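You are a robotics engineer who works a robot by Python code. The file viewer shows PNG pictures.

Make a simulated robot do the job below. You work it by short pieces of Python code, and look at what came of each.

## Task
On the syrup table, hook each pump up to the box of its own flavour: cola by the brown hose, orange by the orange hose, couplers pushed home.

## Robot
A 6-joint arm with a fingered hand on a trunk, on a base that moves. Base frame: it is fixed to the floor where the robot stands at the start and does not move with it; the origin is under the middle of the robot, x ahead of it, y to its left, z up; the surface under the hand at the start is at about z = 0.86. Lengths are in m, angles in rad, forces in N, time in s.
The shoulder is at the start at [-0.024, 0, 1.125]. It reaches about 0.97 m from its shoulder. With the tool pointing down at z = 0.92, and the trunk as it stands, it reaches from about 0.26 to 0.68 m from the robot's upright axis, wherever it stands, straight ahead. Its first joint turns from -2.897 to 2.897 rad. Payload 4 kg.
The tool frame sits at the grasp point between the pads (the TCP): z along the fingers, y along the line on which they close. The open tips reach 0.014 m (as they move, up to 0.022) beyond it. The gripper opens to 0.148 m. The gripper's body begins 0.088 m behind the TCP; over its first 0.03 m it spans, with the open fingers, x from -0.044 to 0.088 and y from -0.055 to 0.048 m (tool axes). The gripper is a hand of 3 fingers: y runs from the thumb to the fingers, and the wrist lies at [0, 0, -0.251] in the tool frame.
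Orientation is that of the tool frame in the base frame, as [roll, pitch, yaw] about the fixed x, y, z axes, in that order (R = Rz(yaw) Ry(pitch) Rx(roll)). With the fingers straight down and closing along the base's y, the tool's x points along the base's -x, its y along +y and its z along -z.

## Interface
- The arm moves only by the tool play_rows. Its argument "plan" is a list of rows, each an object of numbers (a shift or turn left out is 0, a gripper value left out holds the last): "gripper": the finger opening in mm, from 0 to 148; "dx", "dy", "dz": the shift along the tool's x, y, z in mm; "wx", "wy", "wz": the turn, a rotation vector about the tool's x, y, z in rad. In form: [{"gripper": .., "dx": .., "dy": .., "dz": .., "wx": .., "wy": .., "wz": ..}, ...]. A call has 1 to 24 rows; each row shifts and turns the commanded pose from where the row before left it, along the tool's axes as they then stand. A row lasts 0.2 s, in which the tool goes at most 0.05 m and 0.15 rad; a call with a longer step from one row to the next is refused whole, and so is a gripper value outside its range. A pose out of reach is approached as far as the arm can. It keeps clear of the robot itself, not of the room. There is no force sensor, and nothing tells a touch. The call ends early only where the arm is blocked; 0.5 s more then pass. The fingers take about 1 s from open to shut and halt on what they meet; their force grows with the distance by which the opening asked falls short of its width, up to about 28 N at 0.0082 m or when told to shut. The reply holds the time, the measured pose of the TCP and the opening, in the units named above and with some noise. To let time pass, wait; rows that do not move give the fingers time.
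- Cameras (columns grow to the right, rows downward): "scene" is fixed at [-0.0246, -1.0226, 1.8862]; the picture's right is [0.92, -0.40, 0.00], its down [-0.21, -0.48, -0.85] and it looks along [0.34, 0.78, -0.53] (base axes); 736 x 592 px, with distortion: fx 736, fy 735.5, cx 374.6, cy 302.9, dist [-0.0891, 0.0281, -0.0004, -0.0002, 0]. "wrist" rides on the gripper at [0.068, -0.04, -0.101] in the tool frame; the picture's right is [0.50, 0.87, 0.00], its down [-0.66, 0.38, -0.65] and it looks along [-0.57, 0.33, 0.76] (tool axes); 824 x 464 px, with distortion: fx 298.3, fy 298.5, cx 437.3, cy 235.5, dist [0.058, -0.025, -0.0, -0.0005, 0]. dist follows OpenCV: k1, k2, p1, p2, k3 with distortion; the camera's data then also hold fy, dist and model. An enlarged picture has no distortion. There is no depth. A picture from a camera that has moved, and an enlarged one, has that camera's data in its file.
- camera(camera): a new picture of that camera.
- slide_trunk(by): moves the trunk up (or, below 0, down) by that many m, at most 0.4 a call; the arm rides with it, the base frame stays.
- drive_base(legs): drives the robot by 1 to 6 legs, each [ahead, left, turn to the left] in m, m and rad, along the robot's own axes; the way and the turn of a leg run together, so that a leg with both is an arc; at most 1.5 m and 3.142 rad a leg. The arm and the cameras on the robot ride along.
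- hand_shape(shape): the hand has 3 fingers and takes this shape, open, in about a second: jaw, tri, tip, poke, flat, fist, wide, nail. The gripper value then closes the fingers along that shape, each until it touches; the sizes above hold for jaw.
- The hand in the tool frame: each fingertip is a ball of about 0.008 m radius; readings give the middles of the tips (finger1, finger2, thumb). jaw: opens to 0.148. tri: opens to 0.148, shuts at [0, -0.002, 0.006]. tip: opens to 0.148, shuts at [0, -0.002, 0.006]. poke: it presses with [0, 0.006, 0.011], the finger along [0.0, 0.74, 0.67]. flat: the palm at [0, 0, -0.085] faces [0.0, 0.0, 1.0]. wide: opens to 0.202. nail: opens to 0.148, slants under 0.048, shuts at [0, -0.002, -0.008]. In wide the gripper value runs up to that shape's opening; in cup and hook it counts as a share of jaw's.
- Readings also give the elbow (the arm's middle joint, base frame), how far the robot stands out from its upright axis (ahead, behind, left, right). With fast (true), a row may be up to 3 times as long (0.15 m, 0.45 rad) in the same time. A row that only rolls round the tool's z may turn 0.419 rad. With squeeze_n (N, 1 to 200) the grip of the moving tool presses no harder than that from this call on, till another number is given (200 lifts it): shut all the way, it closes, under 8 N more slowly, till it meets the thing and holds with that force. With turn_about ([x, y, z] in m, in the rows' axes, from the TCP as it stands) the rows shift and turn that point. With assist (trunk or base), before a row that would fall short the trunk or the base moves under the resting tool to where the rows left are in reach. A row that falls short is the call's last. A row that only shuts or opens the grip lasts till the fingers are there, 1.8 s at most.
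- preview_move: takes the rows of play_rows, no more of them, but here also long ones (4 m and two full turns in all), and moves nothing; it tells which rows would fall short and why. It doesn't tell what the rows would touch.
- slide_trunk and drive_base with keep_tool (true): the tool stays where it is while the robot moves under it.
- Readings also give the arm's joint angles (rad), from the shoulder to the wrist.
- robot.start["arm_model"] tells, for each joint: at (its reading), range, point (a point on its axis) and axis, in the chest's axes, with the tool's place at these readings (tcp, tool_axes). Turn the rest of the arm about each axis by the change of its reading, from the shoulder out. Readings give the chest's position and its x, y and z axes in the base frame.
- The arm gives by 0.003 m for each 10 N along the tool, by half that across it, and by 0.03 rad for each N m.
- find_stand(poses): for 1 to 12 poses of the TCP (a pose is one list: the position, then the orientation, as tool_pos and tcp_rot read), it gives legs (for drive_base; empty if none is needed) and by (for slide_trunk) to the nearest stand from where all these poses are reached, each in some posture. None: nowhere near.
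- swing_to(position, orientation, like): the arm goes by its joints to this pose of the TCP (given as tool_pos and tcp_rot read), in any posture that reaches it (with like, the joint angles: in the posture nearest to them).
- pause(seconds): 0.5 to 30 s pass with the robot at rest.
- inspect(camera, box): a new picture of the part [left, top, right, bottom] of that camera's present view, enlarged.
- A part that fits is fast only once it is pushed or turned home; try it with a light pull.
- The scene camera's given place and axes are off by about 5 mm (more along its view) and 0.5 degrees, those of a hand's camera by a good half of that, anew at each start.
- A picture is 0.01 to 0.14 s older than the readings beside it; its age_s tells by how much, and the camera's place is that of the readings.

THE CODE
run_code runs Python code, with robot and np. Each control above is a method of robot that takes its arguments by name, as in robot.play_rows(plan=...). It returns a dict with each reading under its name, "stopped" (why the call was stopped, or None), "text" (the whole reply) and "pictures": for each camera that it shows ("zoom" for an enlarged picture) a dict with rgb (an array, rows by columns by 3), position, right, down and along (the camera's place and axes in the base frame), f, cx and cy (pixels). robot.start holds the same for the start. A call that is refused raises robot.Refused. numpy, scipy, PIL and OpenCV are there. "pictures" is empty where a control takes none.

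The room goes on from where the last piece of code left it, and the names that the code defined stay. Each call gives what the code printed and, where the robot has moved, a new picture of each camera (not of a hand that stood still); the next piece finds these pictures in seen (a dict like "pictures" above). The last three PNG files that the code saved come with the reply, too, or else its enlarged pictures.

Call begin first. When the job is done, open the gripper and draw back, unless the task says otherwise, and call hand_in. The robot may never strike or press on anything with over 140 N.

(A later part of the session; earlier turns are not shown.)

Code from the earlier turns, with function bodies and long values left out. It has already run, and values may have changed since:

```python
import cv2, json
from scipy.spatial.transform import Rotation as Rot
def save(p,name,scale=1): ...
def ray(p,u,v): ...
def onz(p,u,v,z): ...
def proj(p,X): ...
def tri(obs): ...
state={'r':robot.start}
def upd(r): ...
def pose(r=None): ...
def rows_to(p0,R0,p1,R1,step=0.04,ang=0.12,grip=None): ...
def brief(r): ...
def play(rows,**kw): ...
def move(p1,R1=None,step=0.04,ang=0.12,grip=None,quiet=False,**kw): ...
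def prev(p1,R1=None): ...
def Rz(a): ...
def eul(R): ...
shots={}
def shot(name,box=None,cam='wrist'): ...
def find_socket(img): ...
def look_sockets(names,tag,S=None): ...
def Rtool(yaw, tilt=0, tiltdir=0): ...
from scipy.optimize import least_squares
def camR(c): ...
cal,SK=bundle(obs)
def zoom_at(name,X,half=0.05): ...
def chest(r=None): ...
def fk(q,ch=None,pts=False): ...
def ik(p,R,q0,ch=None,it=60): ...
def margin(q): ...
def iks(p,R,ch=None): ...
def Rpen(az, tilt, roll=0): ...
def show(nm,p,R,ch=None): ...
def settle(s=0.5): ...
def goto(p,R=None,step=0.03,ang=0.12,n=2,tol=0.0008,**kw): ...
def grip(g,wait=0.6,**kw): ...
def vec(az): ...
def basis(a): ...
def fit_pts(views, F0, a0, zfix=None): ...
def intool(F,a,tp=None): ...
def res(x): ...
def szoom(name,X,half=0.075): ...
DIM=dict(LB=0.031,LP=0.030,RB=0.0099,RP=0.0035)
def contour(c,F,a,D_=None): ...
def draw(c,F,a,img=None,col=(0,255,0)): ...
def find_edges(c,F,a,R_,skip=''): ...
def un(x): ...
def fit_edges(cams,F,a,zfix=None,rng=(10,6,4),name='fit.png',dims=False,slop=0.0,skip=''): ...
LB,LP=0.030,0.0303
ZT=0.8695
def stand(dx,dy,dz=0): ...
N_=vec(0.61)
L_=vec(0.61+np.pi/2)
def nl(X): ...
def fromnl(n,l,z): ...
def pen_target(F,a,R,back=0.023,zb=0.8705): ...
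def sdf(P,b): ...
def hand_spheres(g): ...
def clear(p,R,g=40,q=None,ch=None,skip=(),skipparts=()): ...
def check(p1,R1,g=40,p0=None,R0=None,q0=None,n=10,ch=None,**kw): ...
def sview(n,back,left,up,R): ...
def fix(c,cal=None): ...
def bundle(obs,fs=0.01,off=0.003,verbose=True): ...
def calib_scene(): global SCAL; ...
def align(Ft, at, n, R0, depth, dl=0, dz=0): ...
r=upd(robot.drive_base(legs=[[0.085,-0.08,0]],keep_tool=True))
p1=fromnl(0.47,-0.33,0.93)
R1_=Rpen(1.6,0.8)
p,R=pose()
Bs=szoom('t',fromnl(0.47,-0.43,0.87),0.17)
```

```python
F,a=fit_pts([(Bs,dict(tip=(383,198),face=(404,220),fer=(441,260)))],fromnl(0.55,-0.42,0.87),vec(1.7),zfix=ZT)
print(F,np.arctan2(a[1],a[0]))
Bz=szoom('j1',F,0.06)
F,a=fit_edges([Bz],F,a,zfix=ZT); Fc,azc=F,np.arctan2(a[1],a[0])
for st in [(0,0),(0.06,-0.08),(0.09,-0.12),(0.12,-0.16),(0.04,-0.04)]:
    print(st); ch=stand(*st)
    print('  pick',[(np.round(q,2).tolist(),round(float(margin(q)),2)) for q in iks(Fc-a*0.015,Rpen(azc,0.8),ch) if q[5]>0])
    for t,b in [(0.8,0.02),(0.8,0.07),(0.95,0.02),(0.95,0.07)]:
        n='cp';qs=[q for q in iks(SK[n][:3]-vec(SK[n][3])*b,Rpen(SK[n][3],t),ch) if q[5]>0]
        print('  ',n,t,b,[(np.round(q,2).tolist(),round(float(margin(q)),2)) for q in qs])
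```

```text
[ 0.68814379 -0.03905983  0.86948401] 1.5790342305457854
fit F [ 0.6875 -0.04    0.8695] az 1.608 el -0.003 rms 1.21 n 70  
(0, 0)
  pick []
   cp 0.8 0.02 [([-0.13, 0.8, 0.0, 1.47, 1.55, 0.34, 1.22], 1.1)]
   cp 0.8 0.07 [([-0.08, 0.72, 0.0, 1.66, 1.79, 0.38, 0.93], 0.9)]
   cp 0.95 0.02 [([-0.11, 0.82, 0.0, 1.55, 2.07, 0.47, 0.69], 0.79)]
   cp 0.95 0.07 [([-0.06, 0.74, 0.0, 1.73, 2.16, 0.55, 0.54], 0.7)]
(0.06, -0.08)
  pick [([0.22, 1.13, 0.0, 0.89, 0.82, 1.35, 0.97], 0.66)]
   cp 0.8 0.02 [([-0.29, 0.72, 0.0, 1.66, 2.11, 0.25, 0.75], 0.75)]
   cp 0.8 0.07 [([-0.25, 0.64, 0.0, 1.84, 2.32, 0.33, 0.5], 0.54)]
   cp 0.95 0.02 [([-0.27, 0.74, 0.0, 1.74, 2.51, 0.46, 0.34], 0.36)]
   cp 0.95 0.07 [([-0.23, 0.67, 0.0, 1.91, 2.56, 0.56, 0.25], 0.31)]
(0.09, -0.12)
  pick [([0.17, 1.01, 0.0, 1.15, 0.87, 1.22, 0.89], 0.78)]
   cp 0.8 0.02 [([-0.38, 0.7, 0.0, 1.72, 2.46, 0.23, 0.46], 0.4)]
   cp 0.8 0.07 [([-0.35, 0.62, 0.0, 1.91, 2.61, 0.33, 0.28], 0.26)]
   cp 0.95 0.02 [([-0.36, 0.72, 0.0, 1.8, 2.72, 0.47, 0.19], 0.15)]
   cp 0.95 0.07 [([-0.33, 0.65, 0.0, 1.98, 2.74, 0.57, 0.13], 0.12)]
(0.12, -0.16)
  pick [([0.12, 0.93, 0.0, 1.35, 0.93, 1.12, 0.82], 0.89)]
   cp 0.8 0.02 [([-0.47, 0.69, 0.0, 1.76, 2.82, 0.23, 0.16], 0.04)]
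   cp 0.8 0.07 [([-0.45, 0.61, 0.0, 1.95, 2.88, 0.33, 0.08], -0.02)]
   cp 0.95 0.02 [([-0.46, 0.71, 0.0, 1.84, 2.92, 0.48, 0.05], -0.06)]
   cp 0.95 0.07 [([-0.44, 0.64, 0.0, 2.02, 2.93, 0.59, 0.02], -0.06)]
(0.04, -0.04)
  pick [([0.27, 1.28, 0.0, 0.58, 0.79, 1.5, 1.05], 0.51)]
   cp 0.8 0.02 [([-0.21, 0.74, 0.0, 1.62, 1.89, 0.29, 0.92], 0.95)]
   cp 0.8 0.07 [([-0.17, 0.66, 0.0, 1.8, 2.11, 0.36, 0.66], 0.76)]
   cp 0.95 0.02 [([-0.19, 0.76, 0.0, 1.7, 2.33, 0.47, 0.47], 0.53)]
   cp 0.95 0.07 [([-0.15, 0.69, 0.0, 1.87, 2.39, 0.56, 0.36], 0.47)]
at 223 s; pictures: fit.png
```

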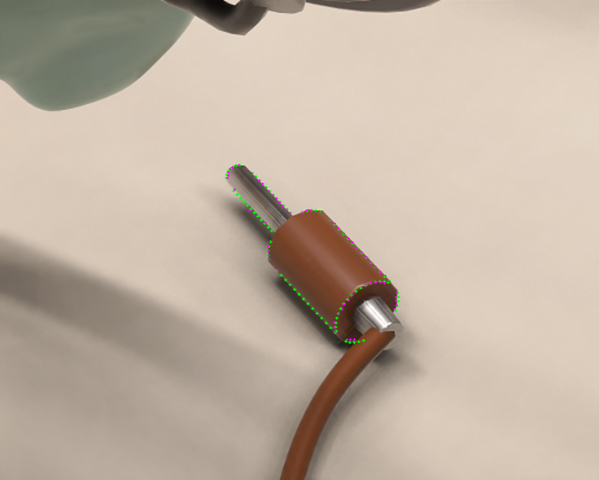

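```python
r=upd(robot.drive_base(legs=[[0.06,-0.07,0]])); brief(r); print(r['robot x, y, heading']); settle()
Rg=Rpen(azc,0.8); ac=vec(azc)
tg=pen_target(Fc,ac,Rg); pp=tg-Rg[:,2]*0.02+[0,0,0.012]
print(check(pp,Rg,34))
goto(pp,Rg,step=0.015)
A=zoom_at('j2',Fc,0.04); Bz2=szoom('j2s',Fc,0.06)
F,a=fit_edges([A,Bz],Fc,ac,rng=(18,12,8,5,4),slop=0.001); intool(F,a)
```

```text
t 224.4 pos [0.6413, -0.0602, 0.9534] rot [-2.337, 0.006, 0.028] w 0.0328 q [0.271, 0.855, 0.0, 1.222, 0.817, 1.344, 0.906] stopped None
[0.0651, -0.0733, -0.006]
{'clear': (0.027, 'table', 'tip'), 'margin': 0.58, 'jump': 0.04, 'err': 0.0, 'q': array([0.27, 1.09, 0.  , 0.87, 0.8 , 1.43, 0.99])}
t 228.9 pos [0.6897, -0.0744, 0.9063] rot [-2.345, -0.002, 0.036] w 0.0328 q [0.269, 1.087, 0.0, 0.874, 0.798, 1.419, 0.984] stopped None
fit F [ 0.6866 -0.0414  0.8712] az 1.604 el -0.007 rms 1.17 n 112 ('slop', [0.2, 0.1, 0.3, -0.2, -0.1, -0.3]) 
in tool: face [-2.   2.  48.1] axis [ 0.003 -0.694  0.72 ] tip [ -1.9 -19.1  69.9]
at 229 s; pictures: scene, wrist, fit.png
```

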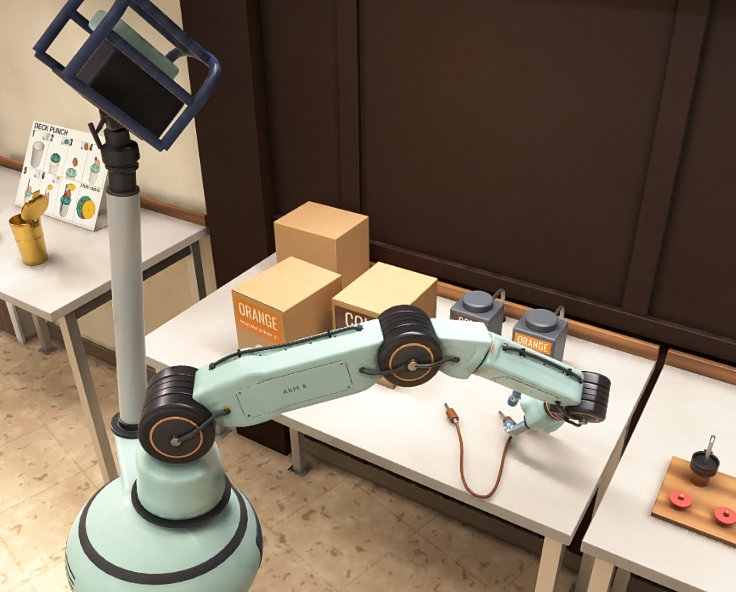

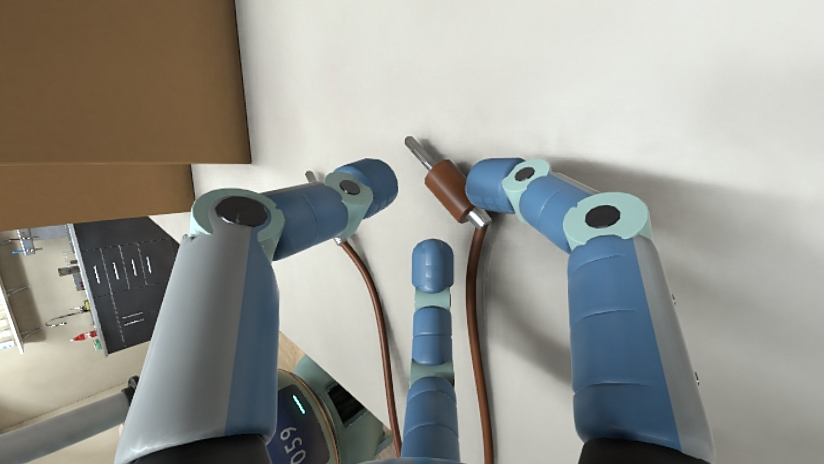

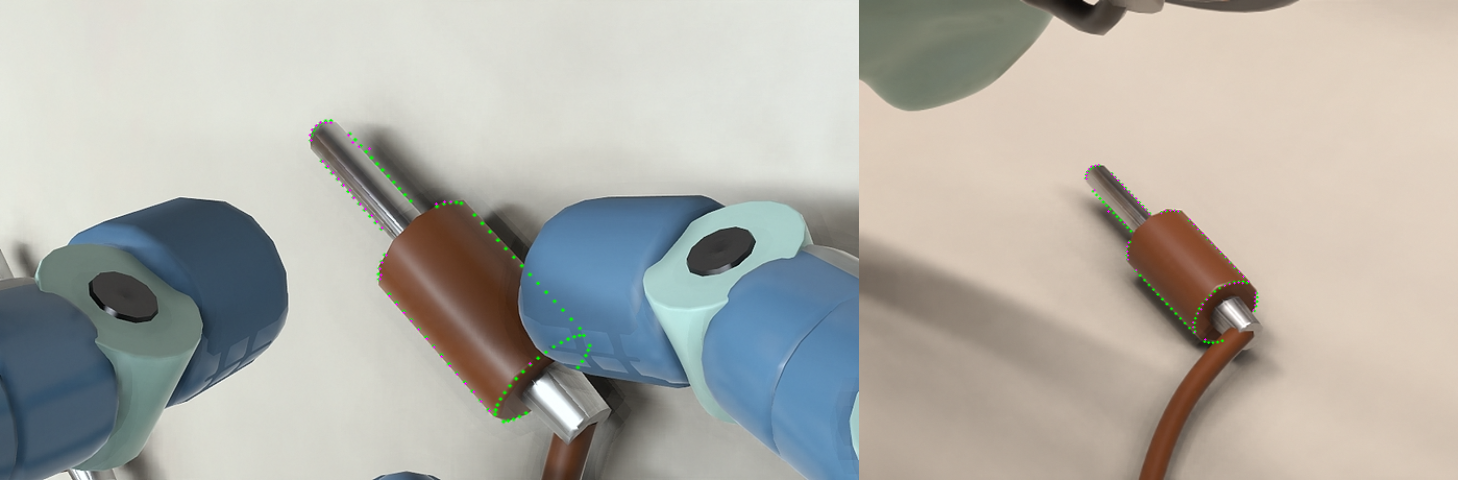

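```python
Fc=F.copy(); azc=1.604; ac=vec(azc); Rg=Rpen(azc,0.8)
tg=pen_target(Fc,ac,Rg,back=0.0225,zb=0.870)
goto(tg+[0,0,0.012],Rg,step=0.01,n=1)
goto(tg,Rg,step=0.004,n=1)
A=zoom_at('j3',Fc,0.04); Ft0,at0=intool(Fc,ac)
grip(0,0.8,squeeze_n=12)
p,R=pose(); move(p+[0,0,0.02],step=0.004); settle(1.0); print(state['r']['fingertips'])
p,R=pose()
A=zoom_at('j4',p+R@Ft0,0.04); Bz=szoom('j4s',p+R@Ft0,0.06)
F,a=fit_edges([A,Bz],p+R@Ft0,R@at0,rng=(20,14,8,5,4),slop=0.0007); Ft,at=intool(F,a)
```

```text
t 231.1 pos [0.6858, -0.0604, 0.8941] rot [-2.342, 0.005, 0.035] w 0.0328 q [0.25, 1.098, 0.0, 0.892, 0.806, 1.393, 0.981] stopped None
t 234.2 pos [0.6885, -0.0611, 0.8809] rot [-2.339, -0.002, 0.035] w 0.0342 q [0.25, 1.119, 0.0, 0.89, 0.813, 1.377, 0.962] stopped None
in tool: face [-1.2 -6.8 20.9] axis [ 0.002 -0.695  0.719] tip [ -1.2 -27.8  42.7]
grip 0 w 0.0151 [[14.1, 6.8, 4.6], [-14.8, 6.7, 5.2], [0.1, -11.3, 4.1]]
t 238.0 pos [0.6867, -0.0615, 0.8997] rot [-2.342, 0.002, 0.036] w 0.0138 q [0.25, 1.084, 0.0, 0.902, 0.808, 1.393, 0.979] stopped None
[[0.0141, 0.0068, 0.0046], [-0.0148, 0.0072, 0.0053], [-0.0004, -0.0089, 0.0034]]
fit F [ 0.6877 -0.041   0.8872] az 1.602 el -0.146 rms 1.2 n 70 ('slop', [-0.3, 0.6, 0.4, 0.3, -0.6, -0.4]) 
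in tool: face [ 1.8 -5.4 23.2] axis [ 0.005 -0.585  0.811] tip [  1.9 -23.1  47.8]
at 239 s; pictures: scene, wrist, fit.png
```

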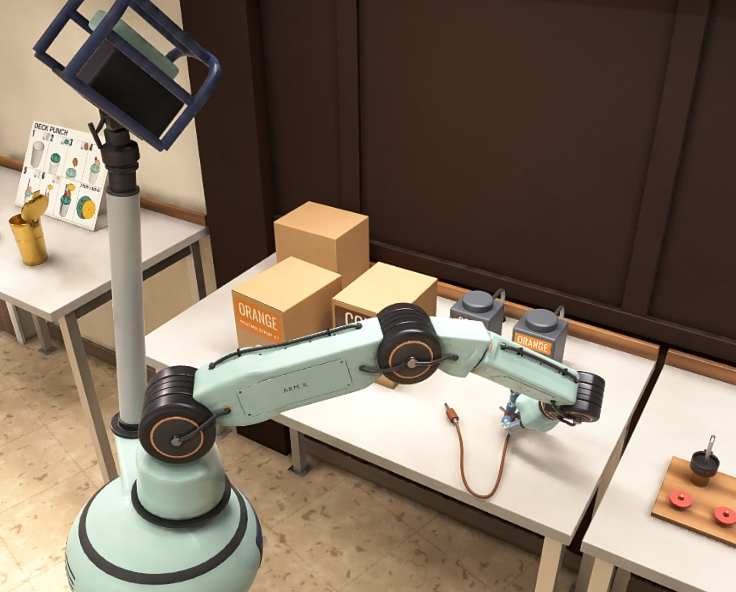

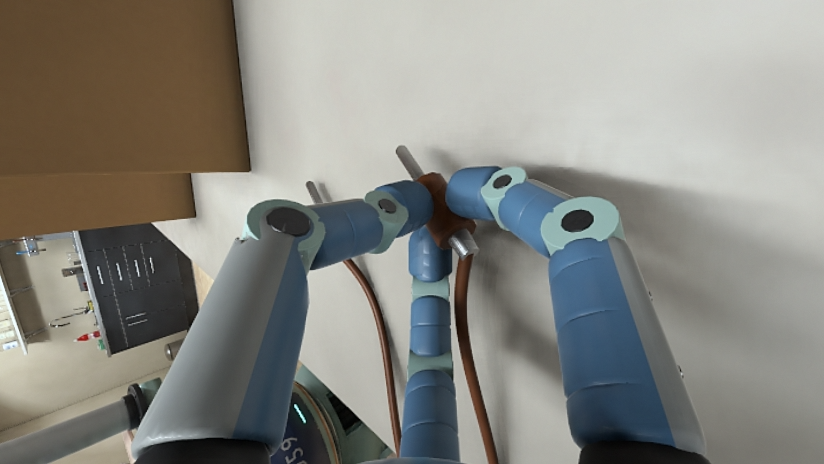

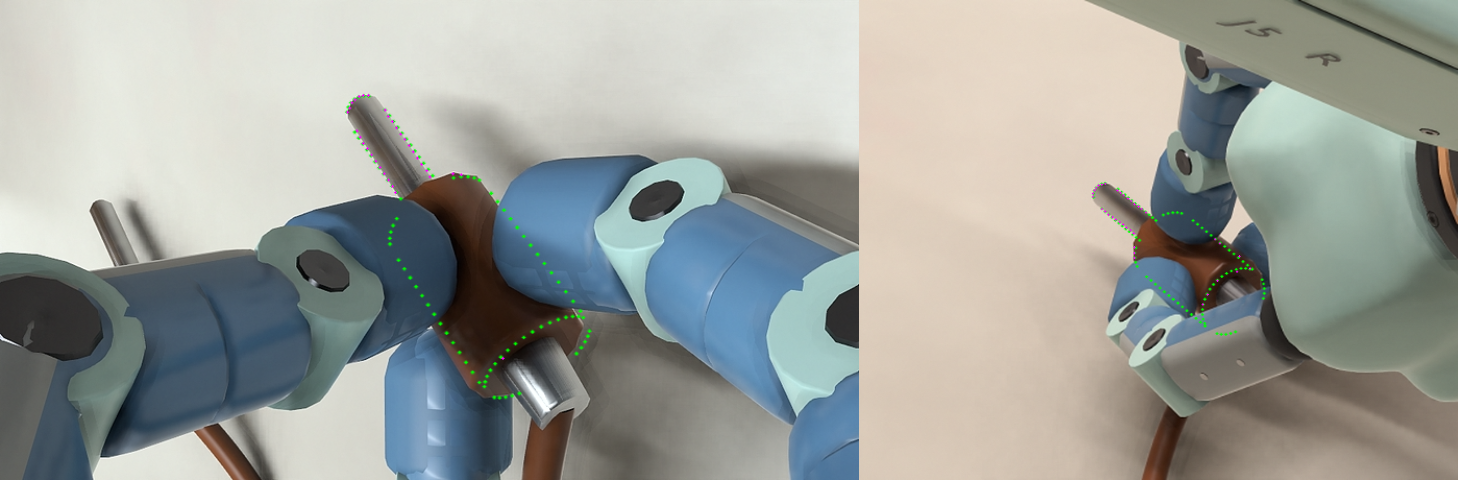

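```python
_contour=contour
FER=[0.0048,0.0036,0.010]
def contour(c,F,a,D_=None):
    out=_contour(c,F,a,D_); LB_=(D_ or DIM)['LB']
    a=a/np.linalg.norm(a); w=np.array(c['position'])-F; wp=w-(w@a)*a; D=np.linalg.norm(wp); e1=wp/D; e2=np.cross(a,e1)
    for sg in (1,-1):
        for t in np.linspace(0.15,0.9,8):
            rad=FER[0]+(FER[1]-FER[0])*t; ca=rad/D; nn=ca*e1+sg*np.sqrt(1-ca*ca)*e2
            out.append((F-a*(LB_+FER[2]*t)+rad*nn,a+nn*(FER[0]-FER[1])/FER[2],'e',nn))
    for t in np.linspace(-1.3,1.3,7):
        nn=np.cos(t)*e1+np.sin(t)*e2; out.append((F-a*(LB_+FER[2])+FER[1]*nn,-np.sin(t)*e1+np.cos(t)*e2,'z',-a))
    return out
_find_edges=find_edges
def find_edges(c,F,a,R_,skip=''): return _find_edges(c,F,a,R_,skip+'z')
F_,a_=fit_edges([fix(shots['j2']),fix(shots['j1'])],Fc,ac,rng=(8,5,4),slop=0.001,name='fit0.png')
F,a=fit_edges([A,Bz],F,a,rng=(14,10,6,4),slop=0.0007,name=None); Ft,at=intool(F,a)
save(np.hstack([cv2.resize(draw(A,F,a)[60:440,280:660],(760,760),interpolation=cv2.INTER_CUBIC),cv2.resize(draw(Bz,F,a)[180:440,260:520],(760,760),interpolation=cv2.INTER_CUBIC)]),'t.png')
```

```text
fit F [ 0.6871 -0.0432  0.8734] az 1.61 el -0.009 rms 1.41 n 133 ('slop', [1.5, -0.3, 1.1, -1.5, 0.3, -1.1]) 
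fit F [ 0.6882 -0.0426  0.8902] az 1.606 el -0.19 rms 1.39 n 90 ('slop', [1.2, 0.1, 1.1, -1.2, -0.1, -1.1]) 
in tool: face [ 2.2 -6.5 20. ] axis [ 0.002 -0.549  0.836] tip [  2.2 -23.1  45.3]
at 239 s; pictures: fit0.png, t.png
```

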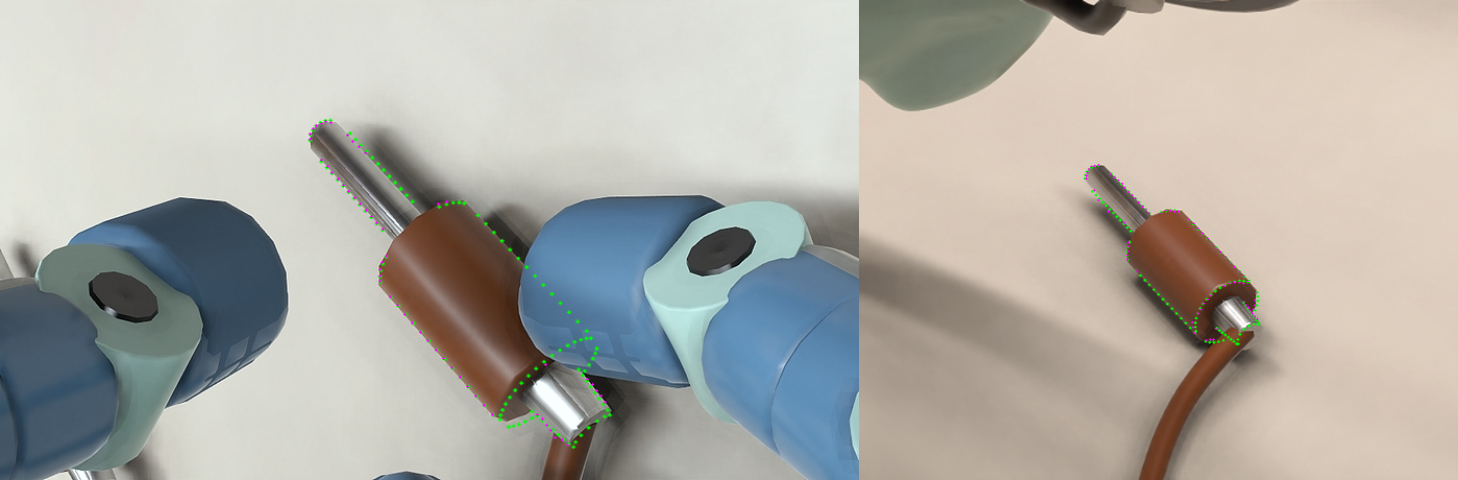

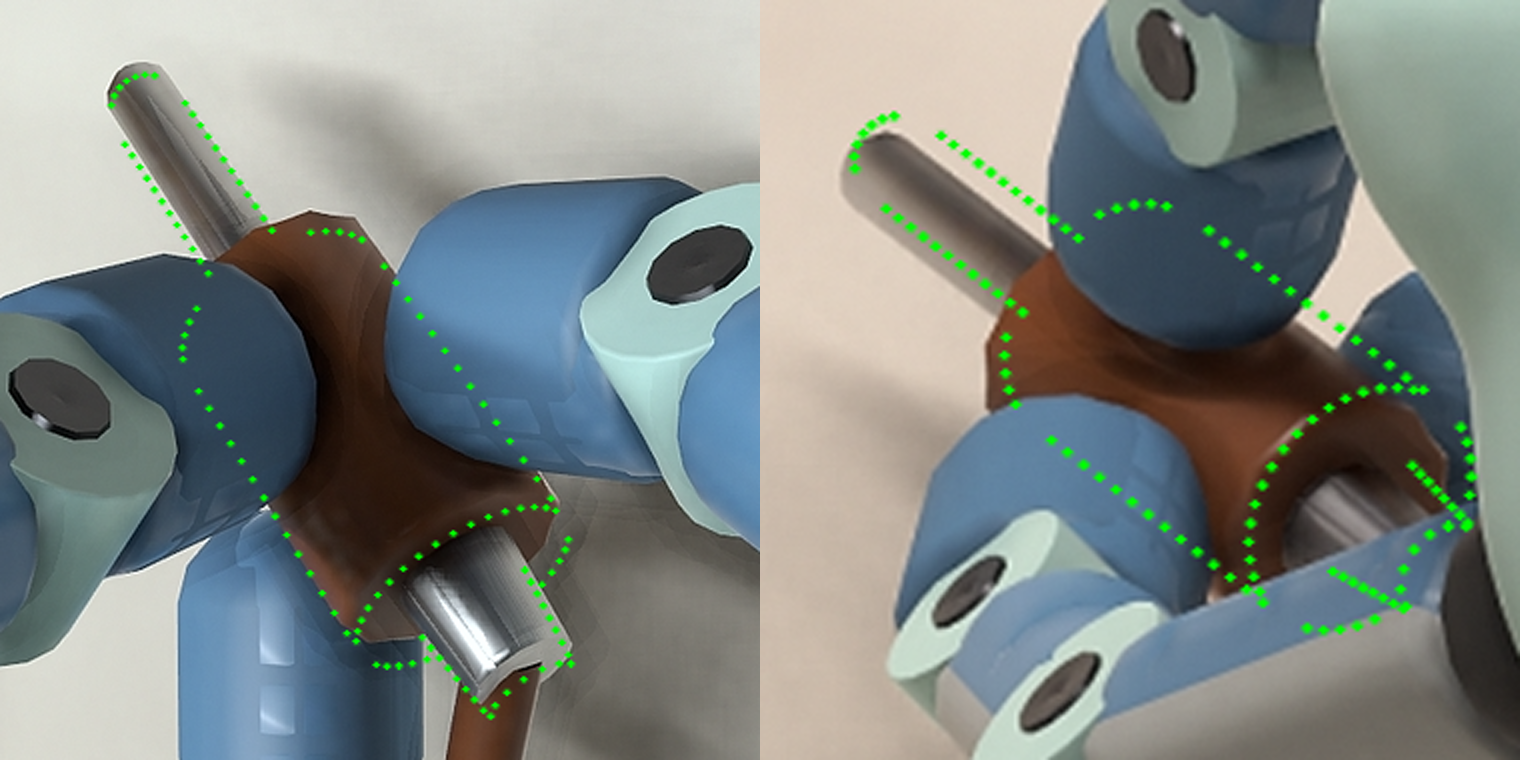

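```python
def fit2(cams,F,a,rng=(12,8,5,4),name='fit.png',slop=0.0007,zfix=None,skip='',prior=None,bias=0.0004,crop=True):
    n=len(cams); KI={'p':0,'b':1,'e':2,'t':3,'f':4,'F':4,'r':5,'R':5}
    x=np.r_[F,np.arctan2(a[1],a[0]),np.arcsin(a[2]/np.linalg.norm(a)),np.zeros(9*n)]; x00=x.copy()
    bs=np.array([bias,bias,bias*1.5,0.0002,0.0002,0.0003])
    for R_ in rng:
        F,a=un(x); M=[find_edges(c,F+x[5+9*i:8+9*i],a,R_*(0.7 if c.get('cam')=='scene' else 1),skip) for i,c in enumerate(cams)]
        def res(x):
            F,a=un(x); o=[]
            for i,(c,(keep,tg,N)) in enumerate(zip(cams,M)):
                if not len(keep): continue
                ct=contour(c,F+x[5+9*i:8+9*i],a); ppm=c['f']/((F-c['position'])@c['along'])
                b=x[8+9*i:14+9*i][[KI[ct[j][2]] for j in keep]]*ppm
                o.append((((proj(c,np.array([ct[j][0] for j in keep]))-tg)*N).sum(1)+b)/2.0)
            e=np.concatenate(o); e=np.sign(e)*np.sqrt(2*(np.sqrt(1+e*e)-1))
            ex=[e]
            for i in range(n): ex+=[x[5+9*i:8+9*i]/slop,x[8+9*i:14+9*i]/bs]
            if zfix is not None: ex.append(np.array([(F[2]-zfix)/0.0005,x[4]/0.02]))
            if prior is not None: ex+=[(x[:3]-x00[:3])/prior[0],(x[3:5]-x00[3:5])/prior[1]]
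            return np.concatenate(ex)
        s=least_squares(res,x,x_scale=[.001]*3+[.02]*2+[.001]*(9*n),max_nfev=10); x=s.x
    sd=np.sqrt(np.diag(np.linalg.inv(s.jac.T@s.jac)))
    F,a=un(x); outs=[]
    for i,(c,(keep,tg,N)) in enumerate(zip(cams,M)):
        Fi=F+x[5+9*i:8+9*i]; P=proj(c,[Fi+a*0.036,Fi-a*0.048]); ctr=P.mean(0); h=max(np.abs(P[0]-P[1]).max()/2+25,0.02*c['f']/((F-c['position'])@c['along']))
        k=620/(2*h); Mx=np.array([[k,0,310-k*ctr[0]],[0,k,310-k*ctr[1]]])
        im=cv2.warpAffine(c['rgb'],Mx,(620,620),flags=cv2.INTER_CUBIC)
        for q in proj(c,[t[0] for t in contour(c,Fi,a) if t[2]!='x']): cv2.circle(im,tuple(np.round((Mx@np.r_[q,1])*8).astype(int).tolist()),12,(0,255,0),-1,cv2.LINE_AA,3)
        for q in tg: cv2.circle(im,tuple(np.round((Mx@np.r_[q,1])*8).astype(int).tolist()),10,(255,0,255),-1,cv2.LINE_AA,3)
        outs.append(im)
    if name: save(np.hstack(outs),name)
    print('fit F',np.round(F,4),'az',round(x[3],3),'el',round(x[4],3),'sd',np.round(sd[:3]*1000,1),np.round(sd[3:5],3),'cost',round(s.cost,1),'n',[len(m[0]) for m in M],'nuis',np.round(x[5:].reshape(n,9)*1000,1).tolist())
    return F,a
F_,a_=fit2([fix(shots['j2']),fix(shots['j1'])],Fc,ac,name='fit0.png')
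F,a=fit2([A,Bz],F,a); Ft,at=intool(F,a)
```

```text
fit F [ 0.6867 -0.0412  0.8709] az 1.613 el 0.002 sd [0.6 0.7 0.8] [0.002 0.004] cost 12.3 n [55, 73] nuis [[0.0, 0.1, 0.2, -0.2, 0.4, 0.3, -0.0, 0.0, 0.0], [-0.0, -0.1, -0.2, -0.1, 0.0, 0.2, -0.1, 0.0, -0.2]]
fit F [ 0.6878 -0.0406  0.8881] az 1.607 el -0.196 sd [0.6 0.7 0.8] [0.003 0.004] cost 5.3 n [44, 40] nuis [[-0.2, 0.6, 0.4, -0.2, -0.0, 0.5, 0.0, -0.0, -0.0], [0.2, -0.6, -0.4, -0.2, 0.0, -0.1, -0.1, 0.1, 0.1]]
in tool: face [ 1.9 -6.4 22.9] axis [-0.    -0.544  0.839] tip [  1.9 -22.9  48.3]
at 239 s; pictures: fit0.png, fit.png
```

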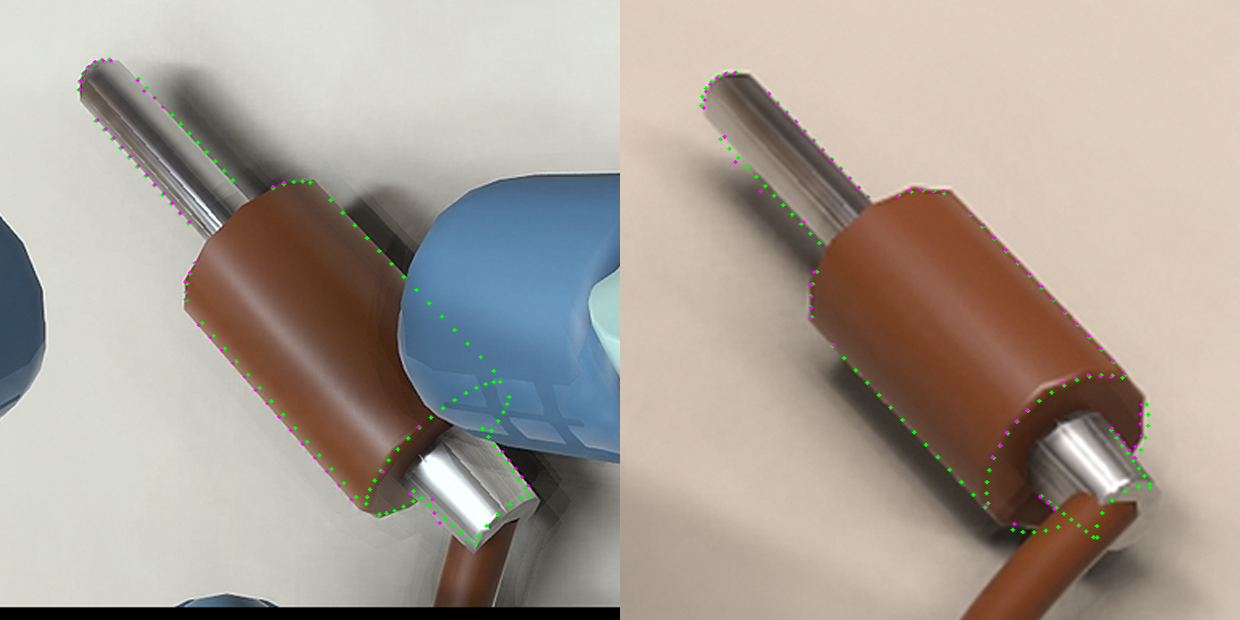

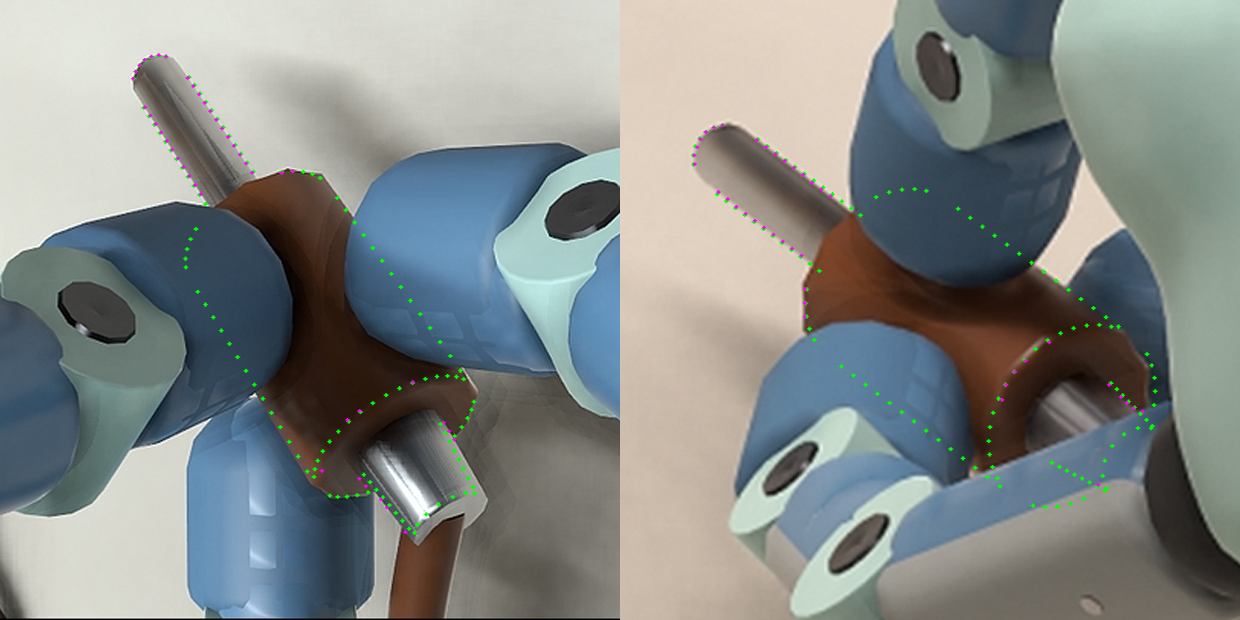

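```python
FtA,atA=Ft.copy(),at.copy()
pp,RR=align(Ft,at,'cp',Rpen(0.62,1.0),-0.02); print(nl(pp),eul(RR))
w1=(fromnl(0.56,-0.47,0.925),Rpen(1.1,0.9)); w2=(fromnl(0.615,-0.50,0.925),Rpen(0.8,0.95)); w3=(pp-L_*0.06,RR)
p0,R0=pose();q0=state['r']['joint angles']
for w in [w1,w2,w3,(pp,RR)]:
    c=check(*w,14,p0,R0,q0); print(c); p0,R0,q0=w[0],w[1],c['q']
```

```text
[ 0.621 -0.256  0.92 ] [-2.1460965248196366, -1.0105499440360433e-05, -0.946390506591841]
{'clear': (0.025, 'table', 'tip'), 'margin': 0.65, 'jump': 0.04, 'err': 0.0, 'q': array([0.27, 0.91, 0.  , 1.26, 1.16, 1.03, 1.03])}
{'clear': (0.048, 'table', 'tip'), 'margin': 1.0, 'jump': 0.03, 'err': 0.0, 'q': array([0.21, 0.93, 0.  , 1.25, 1.4 , 0.8 , 1.1 ])}
{'clear': (0.043, 'table', 'tip'), 'margin': 0.51, 'jump': 0.11, 'err': 0.0, 'q': array([-0.09,  0.7 ,  0.  ,  1.87,  2.35,  0.63,  0.37])}
{'clear': (0.043, 'table', 'tip'), 'margin': 0.3, 'jump': 0.02, 'err': 0.0, 'q': array([-0.21,  0.66,  0.  ,  1.96,  2.56,  0.64,  0.22])}
at 239 s; pictures: none, as the robot has not moved
```

```python
for w in [w1,w2,w3]: move(*w,step=0.01,ang=0.05)
goto(pp,RR,step=0.008); print(state['r']['fingertips'])
def view(n,tag,half=0.035):
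    p,R=pose(); F=p+R@Ft; a=R@at; T=F+a*LP
    A=zoom_at(tag,(T+SK[n][:3])/2-a*0.012,half); Bz=szoom(tag+'s',(T+SK[n][:3])/2-a*0.01,0.06)
    ims=[]
    for c in (A,Bz):
        im=draw(c,F,a); l=vec(SK[n][3]+np.pi/2); t=np.linspace(0,2*np.pi,36,endpoint=False)
        for rad in (SK[n][4],0.0038):
            for q in proj(c,SK[n][:3]+rad*(np.cos(t)[:,None]*l+np.sin(t)[:,None]*np.array([0,0,1]))): cv2.circle(im,tuple(np.round(q*8).astype(int).tolist()),7,(255,0,0),-1,cv2.LINE_AA,3)
        ims.append(cv2.resize(im,(int(im.shape[1]*560/im.shape[0]),560),interpolation=cv2.INTER_CUBIC))
    save(np.hstack(ims),'view.png')
    d=T-SK[n][:3]; print('tip rel socket: depth %.1f left %.1f up %.1f'%(1000*d@vec(SK[n][3]),1000*d@vec(SK[n][3]+np.pi/2),1000*d[2]),'az err %.3f el %.3f'%(np.arctan2(a[1],a[0])-SK[n][3],a[2]))
    return A,Bz
A,Bz=view('cp','m1',0.045)
```

```text
t 241.6 pos [0.7291, -0.0646, 0.9252] rot [-2.244, -0.003, -0.48] w 0.0132 q [0.269, 0.908, 0.0, 1.265, 1.169, 1.021, 1.03] stopped None
t 243.4 pos [0.7919, -0.0565, 0.9252] rot [-2.19, 0.0, -0.767] w 0.0132 q [0.213, 0.935, 0.0, 1.241, 1.391, 0.806, 1.096] stopped None
t 247.8 pos [0.688, 0.0967, 0.9198] rot [-2.147, 0.0, -0.947] w 0.0133 q [-0.096, 0.689, 0.0, 1.874, 2.353, 0.63, 0.361] stopped None
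t 252.5 pos [0.6537, 0.1464, 0.9195] rot [-2.147, 0.0, -0.947] w 0.0126 q [-0.209, 0.658, 0.0, 1.969, 2.567, 0.642, 0.218] stopped None
[[0.0139, 0.0046, 0.0045], [-0.0141, 0.0046, 0.0049], [0.0, -0.0081, 0.0041]]
tip rel socket: depth -21.7 left 1.1 up -0.2 az err -0.001 el -0.001
at 252 s; pictures: scene, wrist, view.png
```

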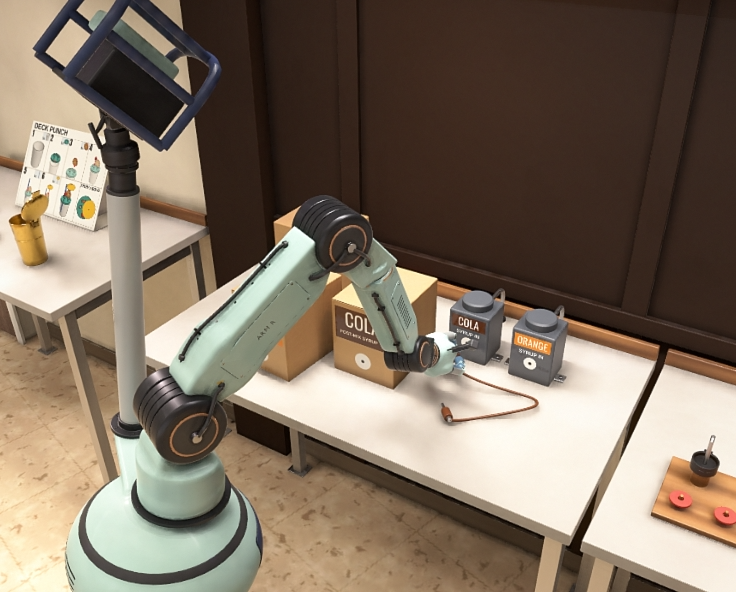

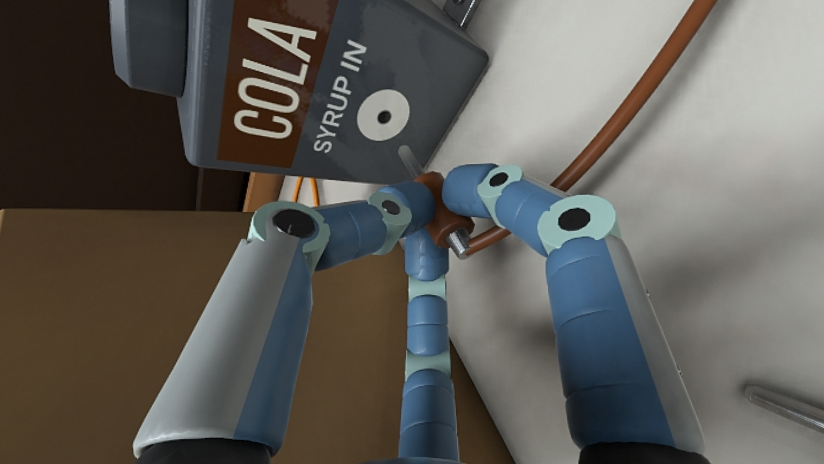

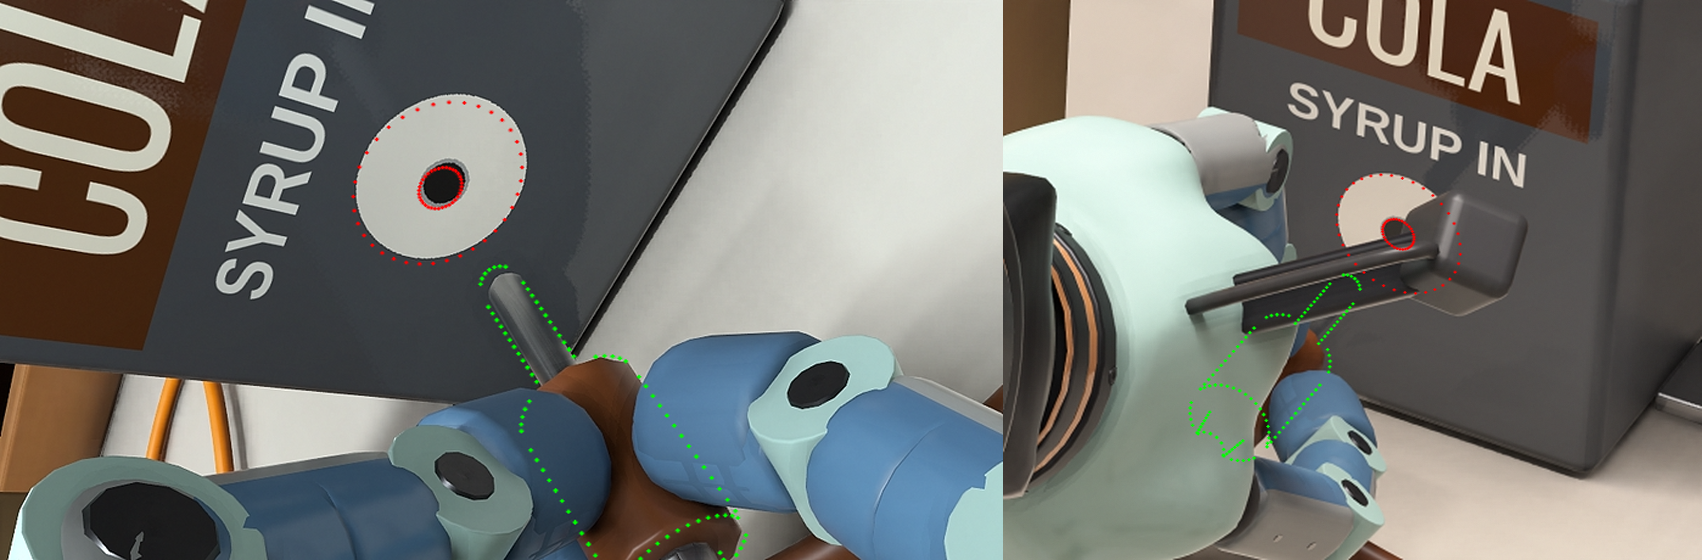

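```python
r=upd(robot.drive_base(legs=[[-0.085,0.11,0]],keep_tool=True)); brief(r); print(r['robot x, y, heading'],r['fingertips']); settle()
def rot_about(p,R,c,rv):
    Q=Rot.from_rotvec(rv).as_matrix(); return c+Q@(p-c),Q@R
p,R=pose()
pp,RR=rot_about(p,R,p+R@Ft,-0.35*vec(0.624))
c=check(pp,RR,14); print(c)
if c['clear'][0]>0.01 and c['margin']>0.1:
    move(pp,RR,ang=0.05); settle(); print(state['r']['fingertips'])
    A,Bz=view('cp','m2',0.05)
    p,R=pose()
    F,a=fit2([A,Bz],p+R@Ft,R@at,rng=(20,14,8,5,4)); intool(F,a)
```

```text
t 256.5 pos [0.654, 0.1497, 0.9192] rot [-2.146, 0.0, -0.946] w 0.0001 q [0.026, 0.764, 0.0, 1.686, 2.07, 0.62, 0.592] stopped None
[-0.0234, 0.0392, 0.003] [[0.0058, 0.0036, 0.0066], [-0.0059, 0.0042, 0.0073], [-0.0002, -0.0047, 0.0058]]
{'clear': (0.016, 'cb', 'palm'), 'margin': 0.26, 'jump': 0.07, 'err': 0.0, 'q': array([-0.05,  0.74,  0.  ,  1.79,  2.6 ,  0.6 , -0.14])}
t 258.8 pos [0.6533, 0.1508, 0.9187] rot [-2.145, -0.35, -0.948] w 0.0001 q [-0.052, 0.742, 0.0, 1.792, 2.599, 0.602, -0.14] stopped None
[[0.0058, 0.0036, 0.0066], [-0.0064, 0.0044, 0.0063], [-0.0002, -0.0047, 0.0058]]
tip rel socket: depth -19.5 left 2.6 up -0.1 az err -0.001 el 0.001
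fit F [0.6796 0.1643 0.9042] az 0.632 el 0.218 sd [ 4.  13.3 41.8] [0.444 1.66 ] cost 2.4 n [7, 4] nuis [[0.4, -0.1, 0.2, -0.2, 0.0, -0.0, 0.0, -0.0, -0.0], [-0.4, 0.1, -0.2, -0.0, 0.0, -0.0, -0.0, 0.0, 0.0]]
in tool: face [-0.8 -3.4 32.8] axis [ 0.066 -0.703  0.708] tip [  1.2 -24.7  54.2]
at 259 s; pictures: scene, wrist, view.png, fit.png
```

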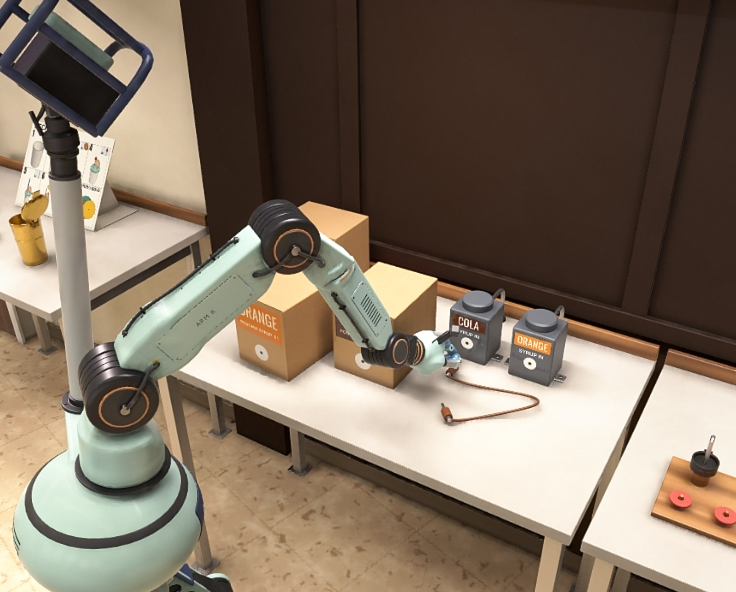

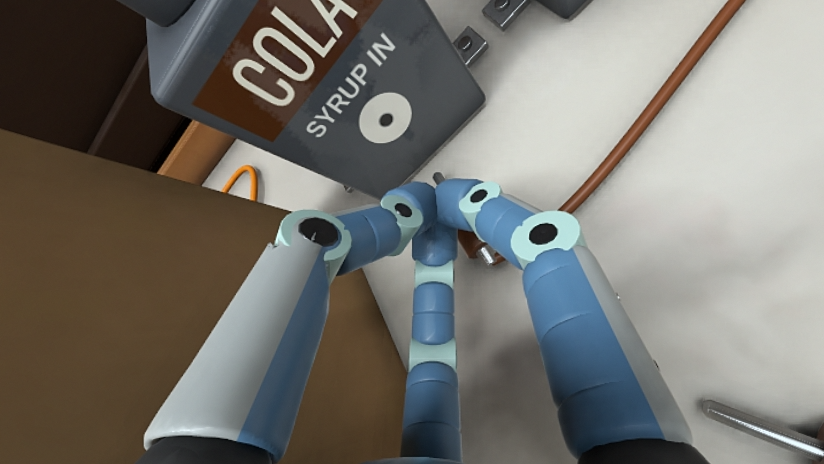

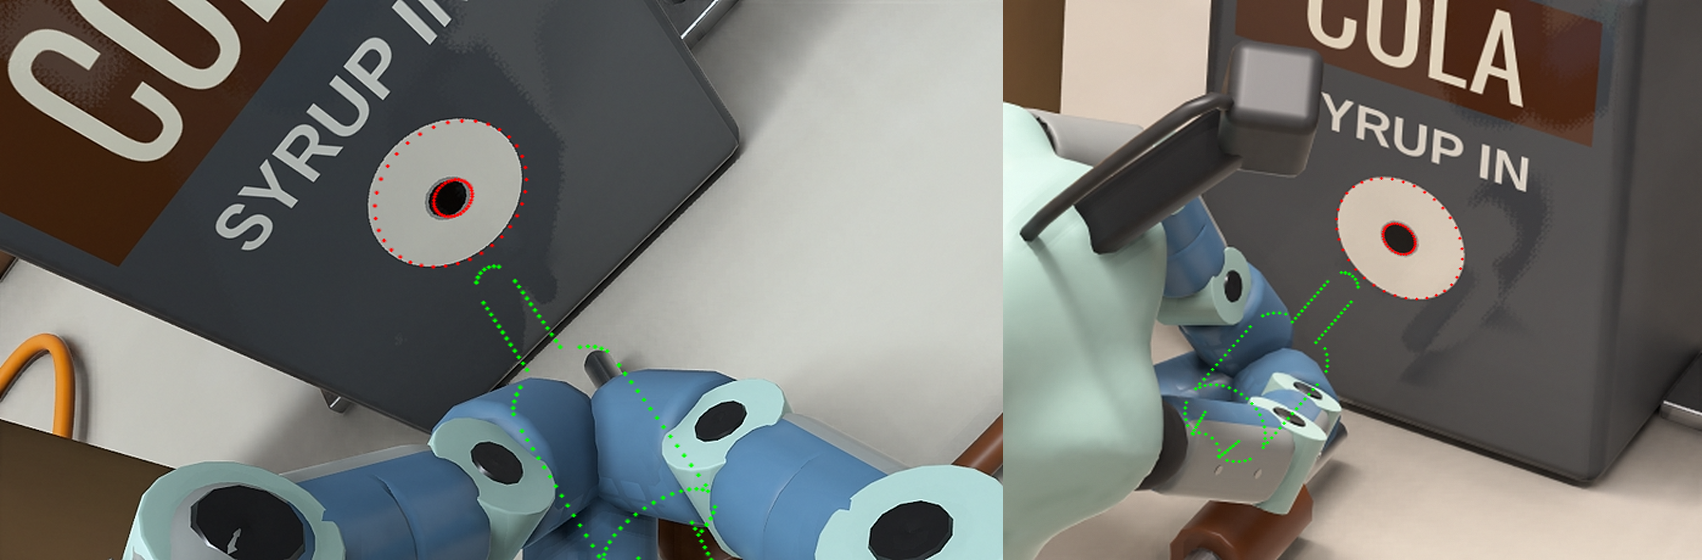

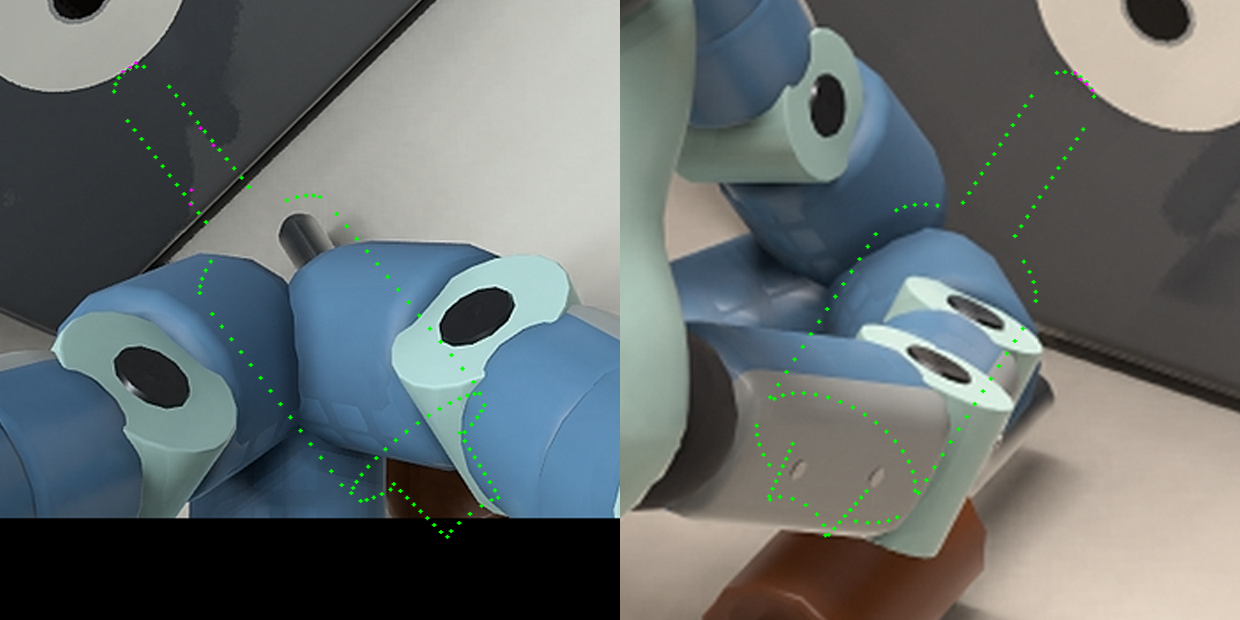

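```python
p,R=pose()
Rg=Rpen(0.62,0.8)
pp=p-N_*0.03+[0,0,0.01]
print(check(pp,Rg,34)); move(pp,Rg,ang=0.08); grip(34,0.8)
Wn=fix(shot('t')); Bs=szoom('t',fromnl(0.63,-0.27,0.87),0.08)
A=zoom_at('t',fromnl(0.65,-0.26,0.87),0.05)
```

```text
{'clear': (0.019, 'cb', 'palm'), 'margin': 0.32, 'jump': 0.13, 'err': 0.0, 'q': array([0.02, 0.67, 0.  , 1.71, 1.69, 0.45, 0.96])}
t 260.9 pos [0.6276, 0.1339, 0.9297] rot [-2.34, 0.001, -0.946] w 0.0001 q [0.021, 0.663, 0.0, 1.71, 1.684, 0.452, 0.965] stopped None
grip 34 w 0.0329 [[21.1, 12.0, 6.8], [-21.0, 12.8, 6.2], [-0.2, -25.2, 5.8]]
at 263 s; pictures: scene, wrist, 442_zoom.png, 444_zoom.png
```

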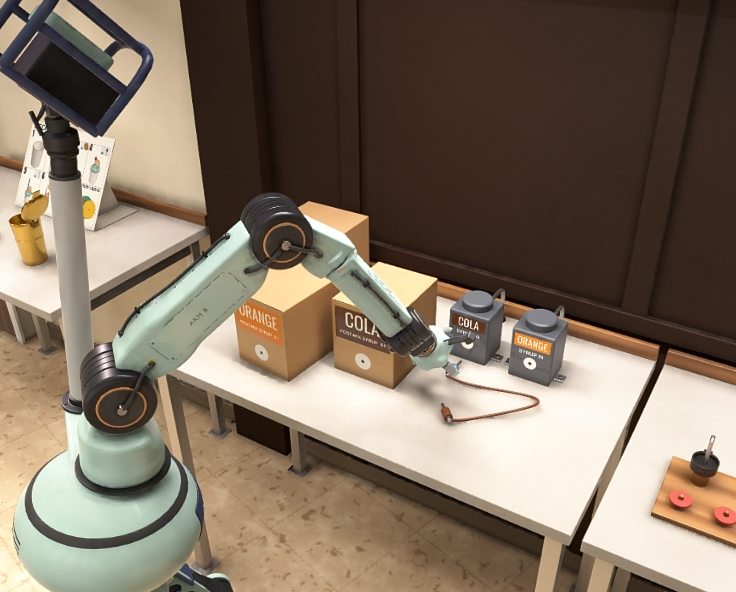

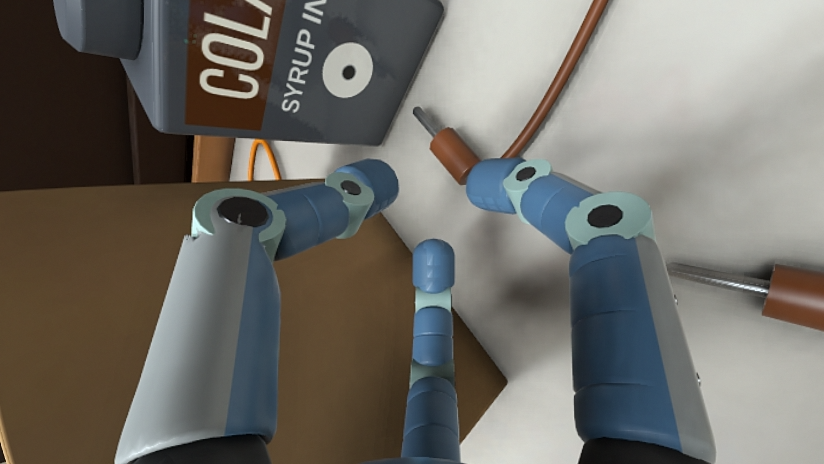

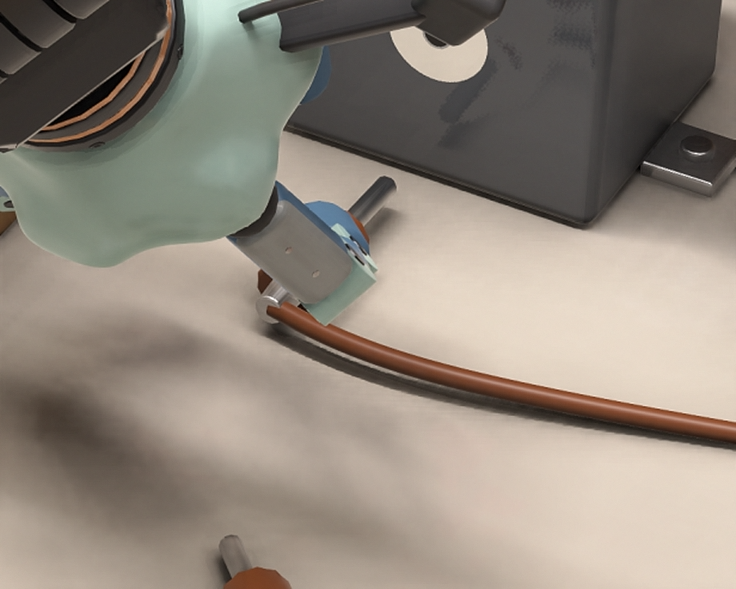

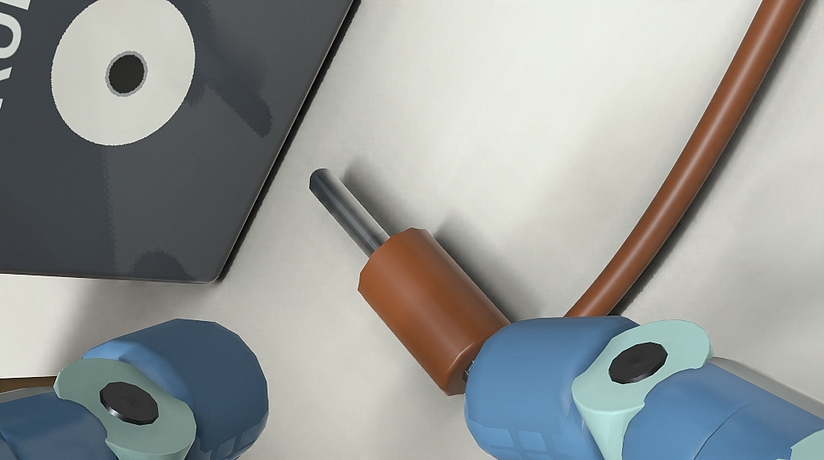

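```python
F,a=fit_pts([(A,dict(tip=(321,181),face=(394,262),back=(475,352))),(Bs,dict(tip=(384,189),fer=(270,310)))],fromnl(0.65,-0.26,0.87),vec(0.6),zfix=0.8703)
F,a=fit2([A,Bs],F,a,zfix=0.8703,name='fit0.png'); print(nl(F))
Fc=F.copy(); azc=np.arctan2(a[1],a[0]); ac=vec(azc); Rg=Rpen(azc,0.78)
tg=pen_target(Fc,ac,Rg,back=0.021,zb=0.8685)
print(check(tg,Rg,34,skip=('table',)))
```

```text
fit F [0.6757 0.1653 0.8704] az 0.584 el -0.002 sd [0.6 0.8 0.5] [0.006 0.009] cost 7.0 n [59, 40] nuis [[-0.2, -0.0, 0.1, -0.1, 0.1, 0.0, 0.0, 0.0, 0.2], [0.2, 0.0, 0.1, -0.1, 0.0, 0.3, -0.0, 0.0, -0.2]]
[ 0.649 -0.252  0.87 ]
{'clear': (0.034, 'cb', 'knuckle'), 'margin': 0.87, 'jump': 0.02, 'err': 0.0, 'q': array([-0.03,  0.81,  0.  ,  1.56,  1.73,  0.38,  0.98])}
at 263 s; pictures: fit0.png
```

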